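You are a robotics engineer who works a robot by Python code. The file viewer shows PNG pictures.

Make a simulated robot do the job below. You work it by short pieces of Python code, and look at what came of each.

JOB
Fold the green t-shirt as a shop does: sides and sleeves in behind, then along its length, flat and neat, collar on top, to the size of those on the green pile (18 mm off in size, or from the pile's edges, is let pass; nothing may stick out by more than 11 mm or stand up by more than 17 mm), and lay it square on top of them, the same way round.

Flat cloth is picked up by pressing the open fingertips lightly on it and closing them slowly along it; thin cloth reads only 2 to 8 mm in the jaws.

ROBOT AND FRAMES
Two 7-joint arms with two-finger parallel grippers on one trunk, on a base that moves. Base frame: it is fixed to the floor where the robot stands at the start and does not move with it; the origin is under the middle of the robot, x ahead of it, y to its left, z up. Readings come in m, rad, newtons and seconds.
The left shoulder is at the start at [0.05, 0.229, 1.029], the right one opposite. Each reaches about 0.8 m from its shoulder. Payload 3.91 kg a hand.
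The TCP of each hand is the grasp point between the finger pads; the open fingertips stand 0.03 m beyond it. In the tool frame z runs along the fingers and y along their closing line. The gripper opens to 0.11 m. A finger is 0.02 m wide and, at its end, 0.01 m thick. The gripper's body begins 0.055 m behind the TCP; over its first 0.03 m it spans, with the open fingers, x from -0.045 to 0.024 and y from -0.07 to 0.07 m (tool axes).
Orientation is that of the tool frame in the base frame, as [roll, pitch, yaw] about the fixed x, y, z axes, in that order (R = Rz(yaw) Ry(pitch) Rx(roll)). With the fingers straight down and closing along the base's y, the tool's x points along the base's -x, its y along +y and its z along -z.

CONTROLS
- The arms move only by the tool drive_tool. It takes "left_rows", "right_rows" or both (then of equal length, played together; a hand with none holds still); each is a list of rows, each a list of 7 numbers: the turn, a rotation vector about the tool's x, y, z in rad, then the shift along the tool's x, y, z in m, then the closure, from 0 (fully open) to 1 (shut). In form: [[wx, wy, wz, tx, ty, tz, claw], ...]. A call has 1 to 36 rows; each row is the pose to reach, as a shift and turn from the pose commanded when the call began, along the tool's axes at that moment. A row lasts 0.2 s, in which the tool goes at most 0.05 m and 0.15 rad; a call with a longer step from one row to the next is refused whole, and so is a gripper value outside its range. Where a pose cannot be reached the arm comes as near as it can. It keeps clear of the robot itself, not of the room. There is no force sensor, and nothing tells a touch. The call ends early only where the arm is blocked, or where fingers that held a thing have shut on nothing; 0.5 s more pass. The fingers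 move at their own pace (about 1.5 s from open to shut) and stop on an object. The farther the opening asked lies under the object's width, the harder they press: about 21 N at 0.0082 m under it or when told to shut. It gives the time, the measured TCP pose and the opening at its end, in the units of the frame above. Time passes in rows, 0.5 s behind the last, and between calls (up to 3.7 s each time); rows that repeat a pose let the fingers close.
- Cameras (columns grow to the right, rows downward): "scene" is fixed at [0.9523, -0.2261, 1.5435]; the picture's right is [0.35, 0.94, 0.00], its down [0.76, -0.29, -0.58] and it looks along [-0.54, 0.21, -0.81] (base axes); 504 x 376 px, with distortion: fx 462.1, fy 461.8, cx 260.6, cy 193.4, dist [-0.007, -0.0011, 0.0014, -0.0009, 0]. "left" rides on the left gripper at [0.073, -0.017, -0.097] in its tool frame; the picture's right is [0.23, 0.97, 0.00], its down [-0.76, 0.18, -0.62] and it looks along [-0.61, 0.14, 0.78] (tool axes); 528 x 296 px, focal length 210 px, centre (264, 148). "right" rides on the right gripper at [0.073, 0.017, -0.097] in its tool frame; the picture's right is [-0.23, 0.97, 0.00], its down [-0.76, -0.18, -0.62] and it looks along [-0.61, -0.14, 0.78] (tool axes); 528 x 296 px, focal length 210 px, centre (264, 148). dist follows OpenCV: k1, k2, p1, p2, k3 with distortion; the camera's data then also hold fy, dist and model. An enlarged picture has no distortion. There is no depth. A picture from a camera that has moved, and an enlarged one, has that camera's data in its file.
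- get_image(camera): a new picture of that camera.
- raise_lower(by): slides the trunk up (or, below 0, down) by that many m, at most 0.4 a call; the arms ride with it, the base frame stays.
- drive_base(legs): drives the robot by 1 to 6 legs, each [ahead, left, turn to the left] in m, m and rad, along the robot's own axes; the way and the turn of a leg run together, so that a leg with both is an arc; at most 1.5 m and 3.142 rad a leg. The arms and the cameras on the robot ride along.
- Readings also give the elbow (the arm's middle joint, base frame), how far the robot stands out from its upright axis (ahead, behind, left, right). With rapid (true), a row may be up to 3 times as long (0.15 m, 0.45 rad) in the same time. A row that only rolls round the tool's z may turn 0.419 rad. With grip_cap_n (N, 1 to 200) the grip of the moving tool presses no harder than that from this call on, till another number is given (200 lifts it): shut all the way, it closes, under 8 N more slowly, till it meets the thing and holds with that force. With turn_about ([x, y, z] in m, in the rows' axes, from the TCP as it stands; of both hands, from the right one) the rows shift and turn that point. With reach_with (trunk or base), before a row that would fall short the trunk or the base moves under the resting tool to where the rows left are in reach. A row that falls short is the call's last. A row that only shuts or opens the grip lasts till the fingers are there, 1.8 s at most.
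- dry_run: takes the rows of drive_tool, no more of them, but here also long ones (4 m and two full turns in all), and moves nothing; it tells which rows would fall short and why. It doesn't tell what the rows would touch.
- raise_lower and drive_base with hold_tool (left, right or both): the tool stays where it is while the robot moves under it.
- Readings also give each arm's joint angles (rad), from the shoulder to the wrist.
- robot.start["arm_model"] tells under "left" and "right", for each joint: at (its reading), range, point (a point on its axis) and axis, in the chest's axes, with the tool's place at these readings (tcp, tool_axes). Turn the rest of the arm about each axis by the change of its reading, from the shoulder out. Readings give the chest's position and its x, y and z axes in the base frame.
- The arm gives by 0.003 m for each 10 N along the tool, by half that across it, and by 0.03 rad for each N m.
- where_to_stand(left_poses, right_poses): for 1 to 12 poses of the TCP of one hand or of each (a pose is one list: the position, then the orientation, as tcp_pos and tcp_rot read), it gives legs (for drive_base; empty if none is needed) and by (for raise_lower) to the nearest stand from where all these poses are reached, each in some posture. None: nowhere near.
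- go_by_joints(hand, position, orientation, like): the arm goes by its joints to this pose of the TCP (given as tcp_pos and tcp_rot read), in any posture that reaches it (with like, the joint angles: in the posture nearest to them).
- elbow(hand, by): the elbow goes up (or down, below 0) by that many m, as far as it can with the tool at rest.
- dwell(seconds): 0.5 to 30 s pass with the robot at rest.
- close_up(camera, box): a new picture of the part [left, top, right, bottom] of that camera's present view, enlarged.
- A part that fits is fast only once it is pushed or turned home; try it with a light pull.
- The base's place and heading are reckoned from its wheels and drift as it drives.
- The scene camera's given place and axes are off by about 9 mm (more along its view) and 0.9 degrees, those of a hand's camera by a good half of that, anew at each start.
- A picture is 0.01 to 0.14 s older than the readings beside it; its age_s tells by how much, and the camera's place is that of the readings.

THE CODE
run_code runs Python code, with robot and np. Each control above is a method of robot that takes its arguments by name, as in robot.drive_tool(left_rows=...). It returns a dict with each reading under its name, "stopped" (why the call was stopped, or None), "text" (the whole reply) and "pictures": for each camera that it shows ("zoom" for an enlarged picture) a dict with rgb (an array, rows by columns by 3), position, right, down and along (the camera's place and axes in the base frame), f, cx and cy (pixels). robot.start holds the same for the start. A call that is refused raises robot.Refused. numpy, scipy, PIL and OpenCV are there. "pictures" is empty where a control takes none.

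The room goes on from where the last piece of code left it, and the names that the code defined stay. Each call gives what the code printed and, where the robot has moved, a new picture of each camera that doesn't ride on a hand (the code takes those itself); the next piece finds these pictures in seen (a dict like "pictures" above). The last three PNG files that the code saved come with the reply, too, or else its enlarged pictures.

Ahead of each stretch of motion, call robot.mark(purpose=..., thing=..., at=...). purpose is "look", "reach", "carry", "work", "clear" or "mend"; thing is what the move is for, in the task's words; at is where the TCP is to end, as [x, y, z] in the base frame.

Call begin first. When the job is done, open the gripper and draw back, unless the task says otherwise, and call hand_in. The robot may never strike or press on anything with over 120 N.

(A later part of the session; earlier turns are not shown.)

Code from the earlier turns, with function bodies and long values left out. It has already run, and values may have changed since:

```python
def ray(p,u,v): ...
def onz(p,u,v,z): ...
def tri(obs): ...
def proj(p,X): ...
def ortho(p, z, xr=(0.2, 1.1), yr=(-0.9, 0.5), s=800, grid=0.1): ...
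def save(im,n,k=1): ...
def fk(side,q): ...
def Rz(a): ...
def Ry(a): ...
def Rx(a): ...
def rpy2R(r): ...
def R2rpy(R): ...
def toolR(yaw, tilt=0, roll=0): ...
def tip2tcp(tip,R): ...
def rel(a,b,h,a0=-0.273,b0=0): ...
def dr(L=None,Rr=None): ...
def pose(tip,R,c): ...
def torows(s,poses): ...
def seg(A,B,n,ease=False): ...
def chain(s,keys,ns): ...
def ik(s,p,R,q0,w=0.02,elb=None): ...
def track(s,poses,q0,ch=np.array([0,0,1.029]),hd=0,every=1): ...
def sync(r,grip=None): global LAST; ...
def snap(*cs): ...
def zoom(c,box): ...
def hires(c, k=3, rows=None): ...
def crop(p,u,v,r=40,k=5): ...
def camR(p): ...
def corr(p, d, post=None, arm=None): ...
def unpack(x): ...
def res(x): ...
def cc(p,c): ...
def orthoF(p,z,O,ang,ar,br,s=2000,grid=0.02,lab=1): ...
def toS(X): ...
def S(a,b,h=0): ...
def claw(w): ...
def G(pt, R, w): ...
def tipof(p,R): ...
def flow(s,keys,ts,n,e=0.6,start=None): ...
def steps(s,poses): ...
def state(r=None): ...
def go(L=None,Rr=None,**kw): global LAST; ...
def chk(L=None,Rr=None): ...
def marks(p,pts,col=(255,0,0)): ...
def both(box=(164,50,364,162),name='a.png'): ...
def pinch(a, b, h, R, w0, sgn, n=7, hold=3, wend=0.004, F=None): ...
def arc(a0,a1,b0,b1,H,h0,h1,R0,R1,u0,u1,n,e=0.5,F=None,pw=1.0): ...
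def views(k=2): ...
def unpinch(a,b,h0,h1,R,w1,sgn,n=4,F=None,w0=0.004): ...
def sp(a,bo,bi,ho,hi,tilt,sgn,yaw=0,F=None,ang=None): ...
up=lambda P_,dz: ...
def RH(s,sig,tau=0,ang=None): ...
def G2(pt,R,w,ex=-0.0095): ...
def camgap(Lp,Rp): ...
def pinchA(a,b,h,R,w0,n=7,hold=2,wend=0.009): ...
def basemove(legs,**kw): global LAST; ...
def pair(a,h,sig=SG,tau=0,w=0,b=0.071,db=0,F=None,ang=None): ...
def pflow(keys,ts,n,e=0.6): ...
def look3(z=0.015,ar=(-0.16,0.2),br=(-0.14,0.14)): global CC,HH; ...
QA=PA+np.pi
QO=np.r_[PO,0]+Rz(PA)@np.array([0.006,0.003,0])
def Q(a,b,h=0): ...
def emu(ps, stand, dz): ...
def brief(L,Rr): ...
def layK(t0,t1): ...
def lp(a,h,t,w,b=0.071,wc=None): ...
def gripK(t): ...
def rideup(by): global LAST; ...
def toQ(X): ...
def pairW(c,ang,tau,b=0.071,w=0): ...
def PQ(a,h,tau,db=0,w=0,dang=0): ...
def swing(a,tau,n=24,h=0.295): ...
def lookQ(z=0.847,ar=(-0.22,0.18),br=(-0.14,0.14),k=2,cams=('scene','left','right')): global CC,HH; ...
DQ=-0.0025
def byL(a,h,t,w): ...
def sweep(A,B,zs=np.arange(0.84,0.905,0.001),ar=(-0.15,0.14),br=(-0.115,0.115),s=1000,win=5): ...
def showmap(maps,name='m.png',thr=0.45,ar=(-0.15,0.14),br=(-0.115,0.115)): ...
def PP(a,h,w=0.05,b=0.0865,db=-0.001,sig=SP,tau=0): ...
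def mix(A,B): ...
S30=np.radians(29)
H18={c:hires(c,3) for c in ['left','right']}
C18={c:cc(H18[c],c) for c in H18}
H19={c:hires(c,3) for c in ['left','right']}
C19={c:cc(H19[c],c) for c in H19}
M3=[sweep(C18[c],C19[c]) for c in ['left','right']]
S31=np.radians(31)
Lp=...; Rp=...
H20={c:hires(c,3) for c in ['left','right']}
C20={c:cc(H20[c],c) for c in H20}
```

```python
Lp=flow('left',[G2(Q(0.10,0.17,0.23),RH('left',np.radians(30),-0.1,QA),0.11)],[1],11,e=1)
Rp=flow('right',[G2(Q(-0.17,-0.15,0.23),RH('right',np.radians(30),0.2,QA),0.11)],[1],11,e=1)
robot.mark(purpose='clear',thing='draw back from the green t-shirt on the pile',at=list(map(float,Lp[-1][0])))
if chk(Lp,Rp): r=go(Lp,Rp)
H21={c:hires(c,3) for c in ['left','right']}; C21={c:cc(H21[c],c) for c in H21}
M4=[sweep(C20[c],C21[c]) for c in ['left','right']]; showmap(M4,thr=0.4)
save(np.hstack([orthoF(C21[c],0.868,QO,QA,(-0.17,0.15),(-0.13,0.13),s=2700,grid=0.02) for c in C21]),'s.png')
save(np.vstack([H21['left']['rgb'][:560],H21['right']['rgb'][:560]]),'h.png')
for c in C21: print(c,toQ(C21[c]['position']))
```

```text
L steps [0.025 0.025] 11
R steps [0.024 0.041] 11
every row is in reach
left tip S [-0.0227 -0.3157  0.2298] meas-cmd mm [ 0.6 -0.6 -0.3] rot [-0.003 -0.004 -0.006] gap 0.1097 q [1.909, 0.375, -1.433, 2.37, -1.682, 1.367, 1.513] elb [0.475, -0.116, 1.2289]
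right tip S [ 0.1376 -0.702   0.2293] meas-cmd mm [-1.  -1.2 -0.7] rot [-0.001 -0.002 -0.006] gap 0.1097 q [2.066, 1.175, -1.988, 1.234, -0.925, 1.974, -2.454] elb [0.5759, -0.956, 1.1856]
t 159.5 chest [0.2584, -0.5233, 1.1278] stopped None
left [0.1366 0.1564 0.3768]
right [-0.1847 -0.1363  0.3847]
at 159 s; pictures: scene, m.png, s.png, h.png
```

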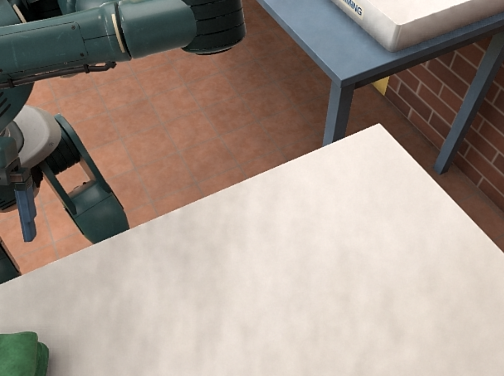

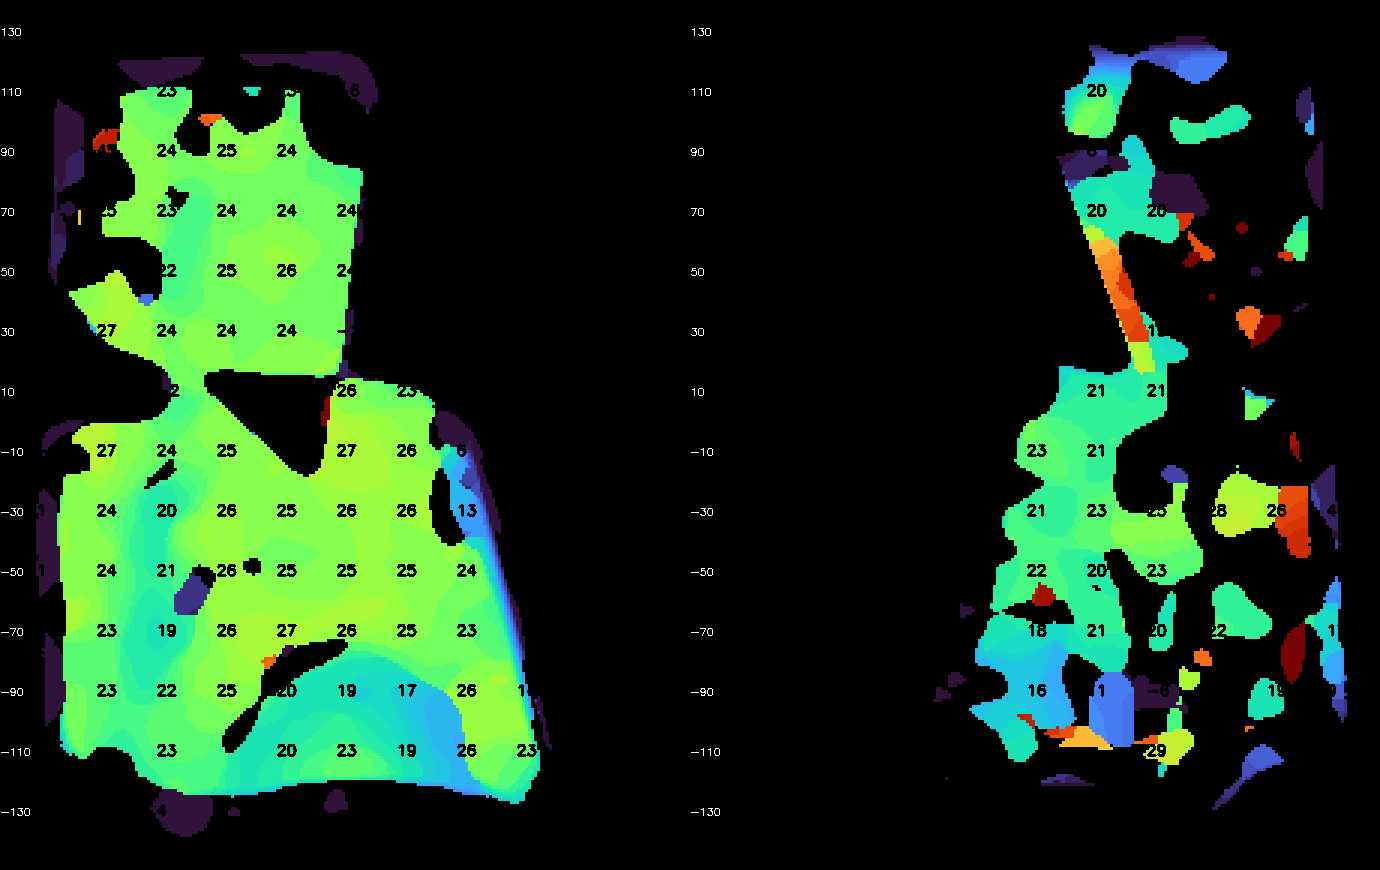

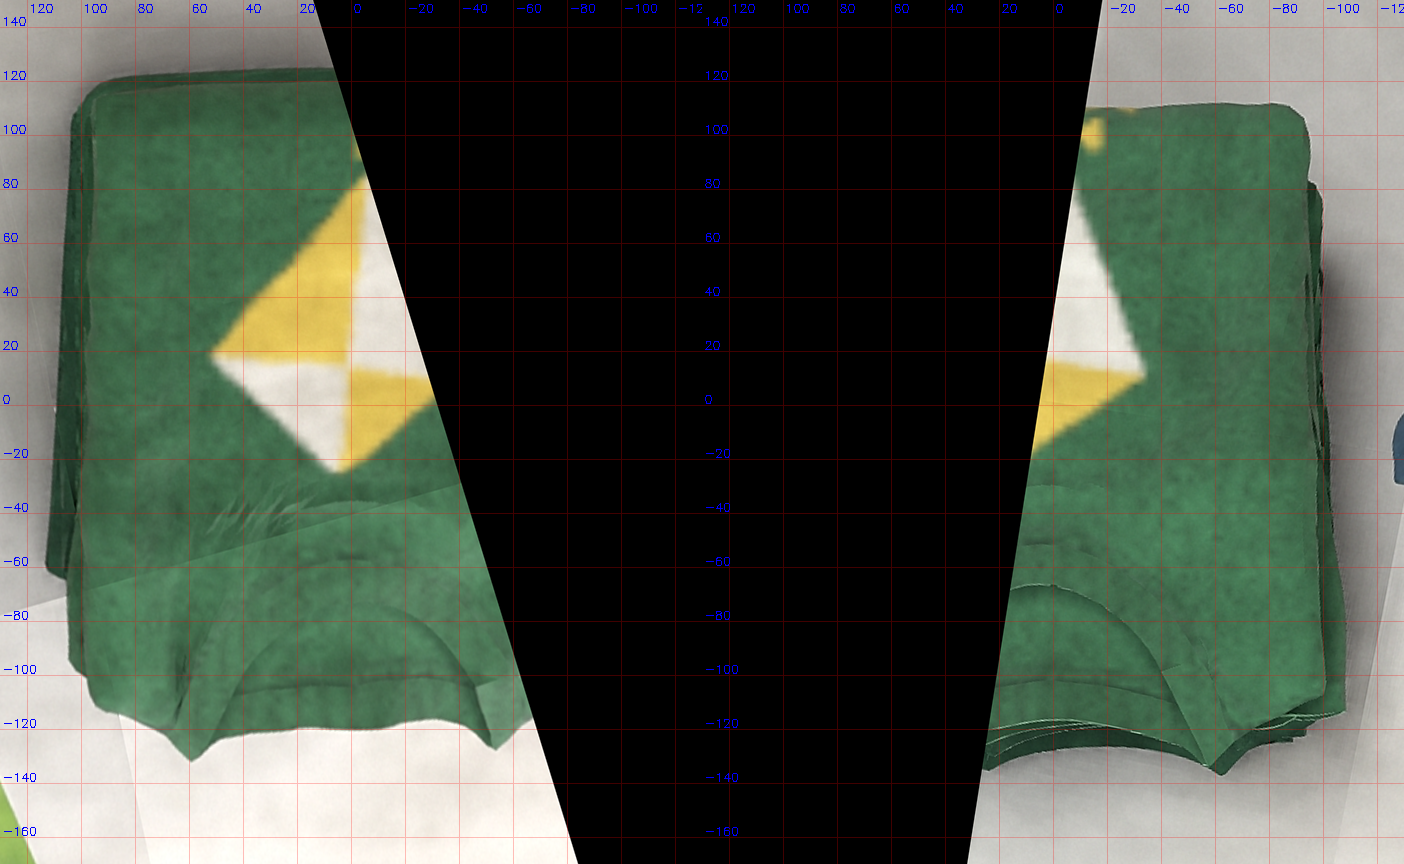

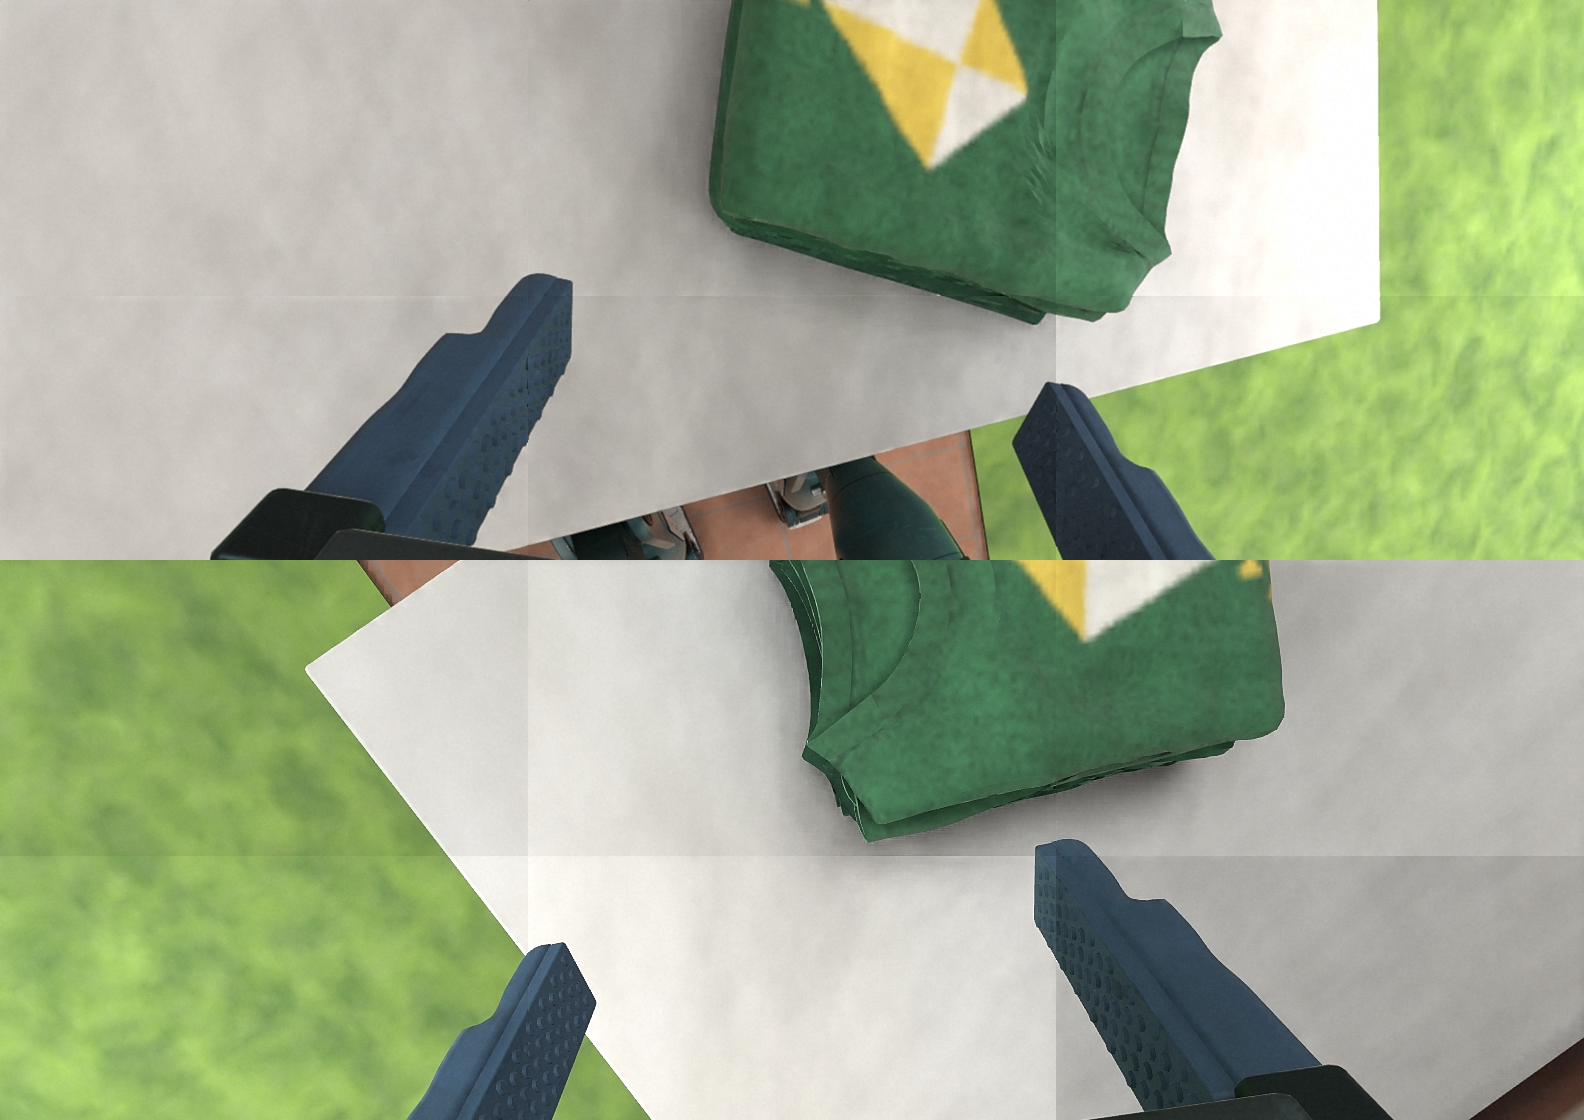

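```python
RT=RH('right',np.radians(8),0,QA)
def TK(b,h,w=0.018,a=-0.085): return G2(Q(a,b,h),RT,w,ex=0.0095)
Rp=flow('right',[TK(-0.125,0.11),TK(-0.119,0.043)],[0.62,1],14,e=0.8)
nx=seg(Rp[-1],TK(-0.096,0.043),3)
robot.mark(purpose='reach',thing='hem corner of the green t-shirt that shows at the side',at=list(map(float,Rp[-1][0])))
if chk(None,Rp+nx): r=go(None,Rp)
Z=zoom('right',[160,50,380,174]); save(Z['rgb'],'a.png',2)
H22=hires('right',2); save(np.hstack([orthoF(cc(H22,'right'),z,QO,QA,(-0.15,0.05),(-0.14,-0.04),s=4000,grid=0.01,lab=2) for z in (0.846,0.868)]),'s.png')
```

```text
R steps [0.024 0.074] 17
every row is in reach
left tip S [-0.0226 -0.3159  0.2297] meas-cmd mm [ 0.7 -0.8 -0.4] rot [-0.003 -0.004 -0.006] gap 0.1097 q [1.909, 0.374, -1.433, 2.37, -1.682, 1.367, 1.513] elb [0.4749, -0.1171, 1.229]
right tip S [ 0.1654 -0.6197  0.039 ] meas-cmd mm [-0.4 -0.5 -1.5] rot [ 0.001 -0.002 -0.001] gap 0.018 q [1.831, 1.066, -2.149, 1.66, -1.34, 1.276, -2.061] elb [0.607, -0.9299, 1.1599]
t 162.6 chest [0.2585, -0.5233, 1.128] stopped None
at 163 s; pictures: scene, a.png, s.png
```

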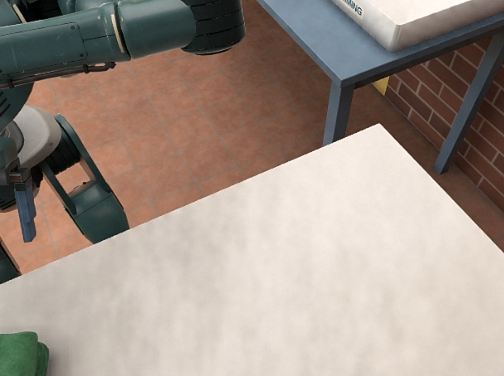

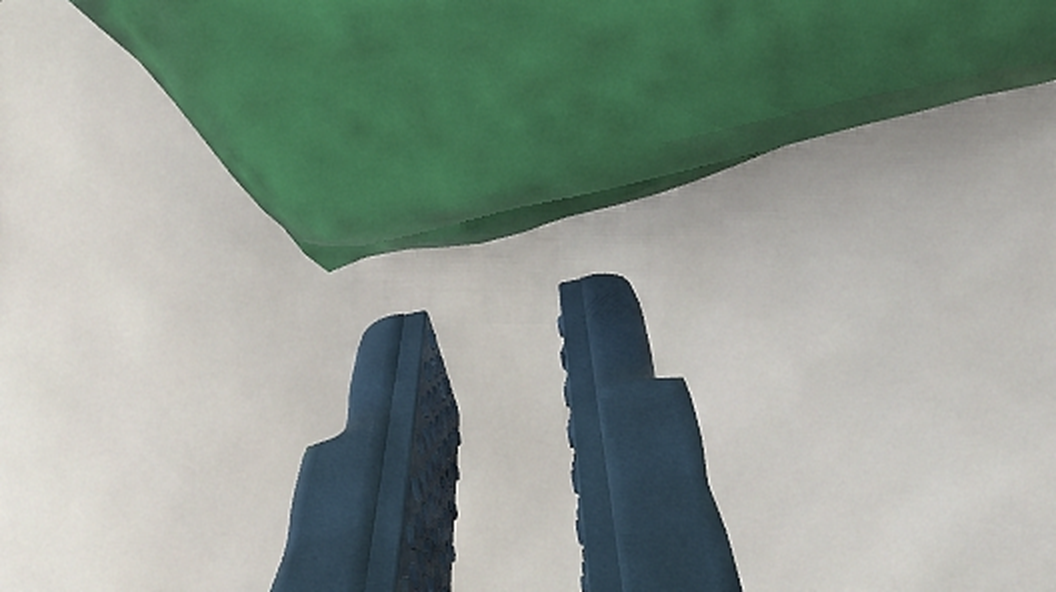

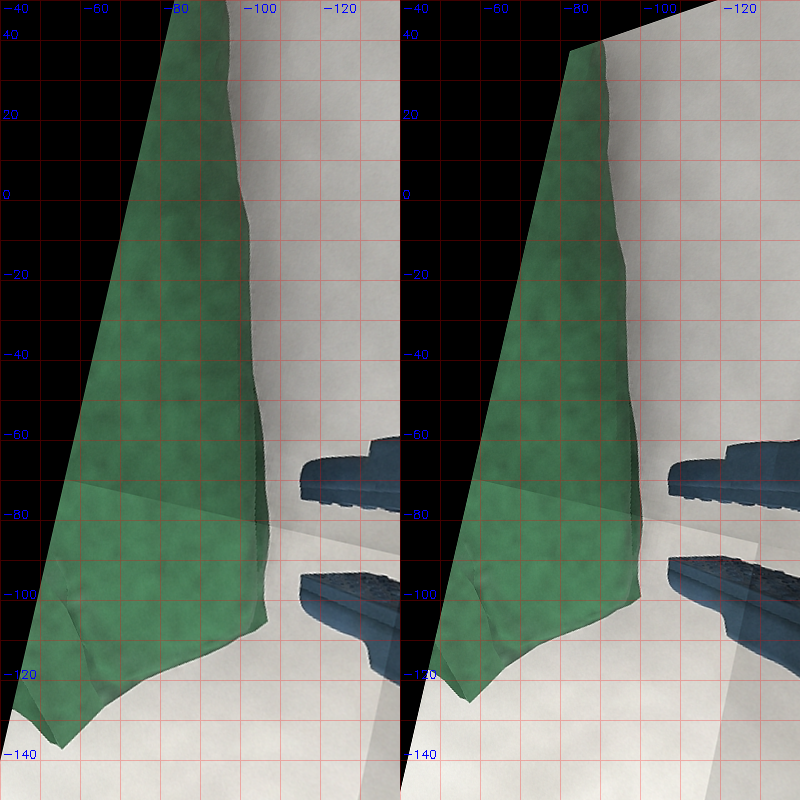

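```python
robot.mark(purpose='work',thing='tuck the hem corner of the green t-shirt in',at=list(map(float,TK(-0.097,0.044)[0])))
r=go(None,flow('right',[TK(-0.097,0.0445)],[1],6,e=1))
Z=zoom('right',[160,50,380,174]); save(Z['rgb'],'a.png',1.5)
Rp=flow('right',[TK(-0.122,0.05),TK(-0.135,0.11,w=0.05,a=-0.095),G2(Q(-0.17,-0.15,0.23),RH('right',np.radians(30),0.2,QA),0.11)],[0.25,0.52,1],16,e=0.6)
robot.mark(purpose='clear',thing='draw back from the green t-shirt on the pile',at=list(map(float,Rp[-1][0])))
if chk(None,Rp): r=go(None,Rp)
H23={c:hires(c,3) for c in ['left','right']}; C23={c:cc(H23[c],c) for c in H23}
save(np.hstack([orthoF(p,0.868,QO,QA,(-0.17,0.15),(-0.13,0.13),s=2700,grid=0.02) for p in [C23['left'],C23['right']]]),'s.png')
save(np.hstack([orthoF(p,0.846,QO,QA,(-0.15,0.13),(-0.125,-0.03),s=3500,grid=0.01,lab=2) for p in [C21['right'],C23['right']]]),'b.png')
```

```text
left tip S [-0.0227 -0.316   0.2298] meas-cmd mm [ 0.6 -0.9 -0.3] rot [-0.003 -0.004 -0.006] gap 0.1097 q [1.909, 0.374, -1.433, 2.37, -1.682, 1.367, 1.513] elb [0.4749, -0.1171, 1.229]
right tip S [ 0.1458 -0.61    0.0415] meas-cmd mm [-0.4 -0.8 -0.5] rot [ 0.002 -0.004 -0.003] gap 0.018 q [1.848, 1.101, -2.15, 1.759, -1.372, 1.274, -1.99] elb [0.6, -0.939, 1.16]
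t 164.1 chest [0.2584, -0.5233, 1.128] stopped None
R steps [0.023 0.074] 16
every row is in reach
left tip S [-0.0227 -0.3159  0.2297] meas-cmd mm [ 0.6 -0.8 -0.4] rot [-0.003 -0.004 -0.006] gap 0.1097 q [1.909, 0.374, -1.433, 2.368, -1.682, 1.367, 1.513] elb [0.4749, -0.1171, 1.229]
right tip S [ 0.1372 -0.7016  0.2295] meas-cmd mm [-1.4 -1.  -0.5] rot [ 0.003 -0.002  0.001] gap 0.1099 q [2.075, 1.173, -2.002, 1.234, -0.92, 1.974, -2.463] elb [0.576, -0.9559, 1.1869]
t 167.8 chest [0.2584, -0.5233, 1.1277] stopped None
at 168 s; pictures: scene, a.png, s.png, b.png
```

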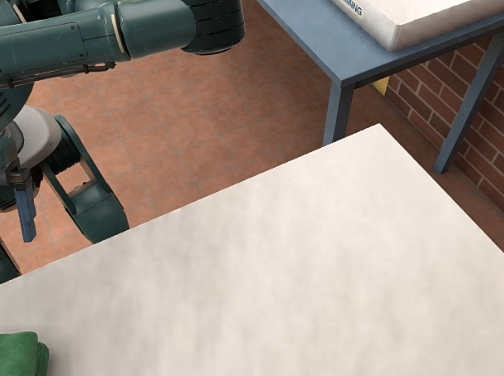

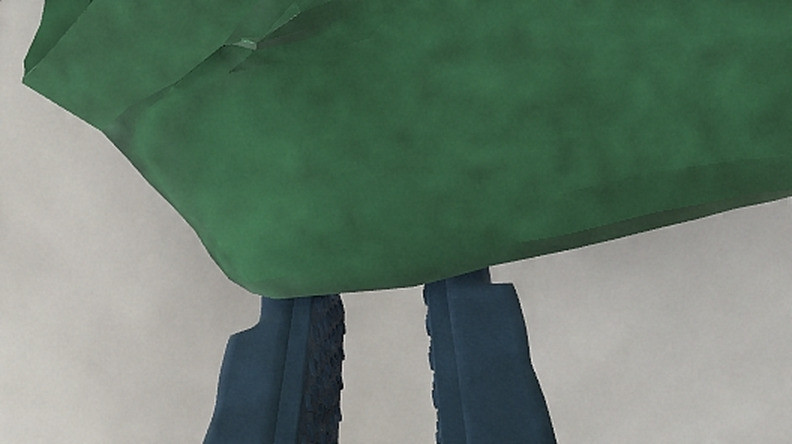

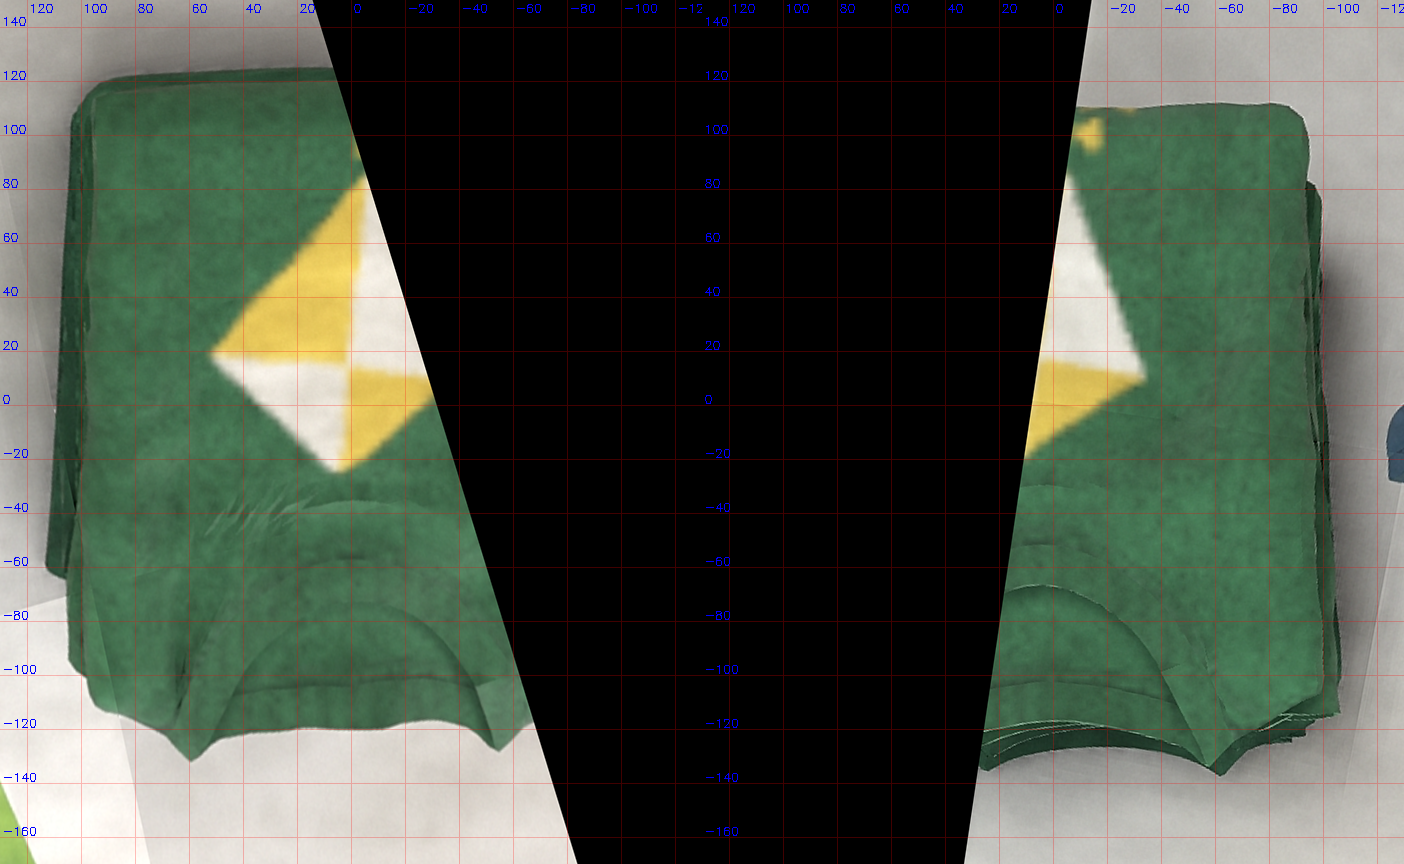

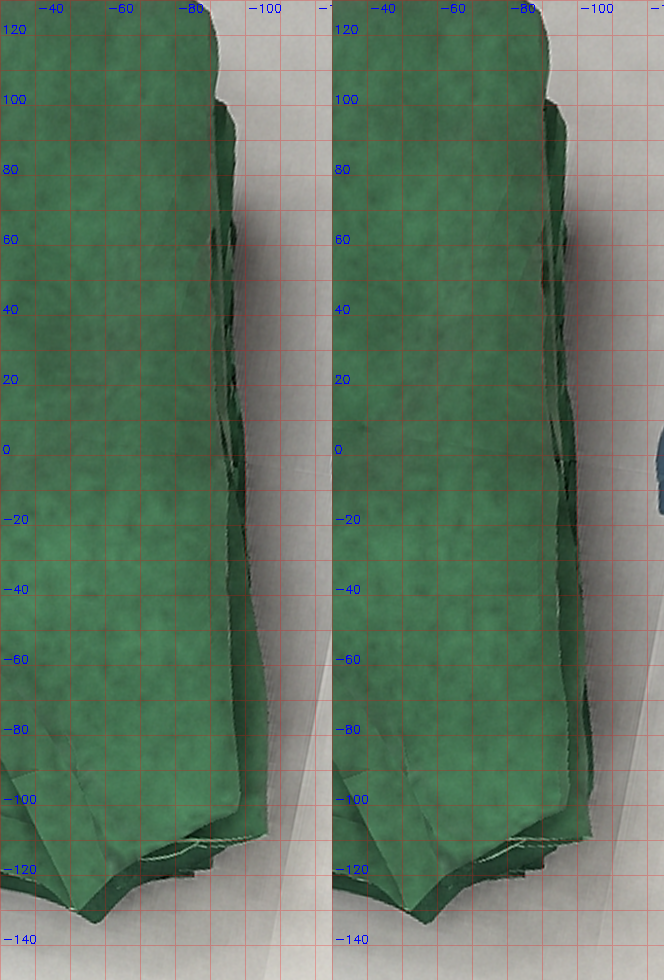

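Request:
hand_in()

```text
Handed in.
```

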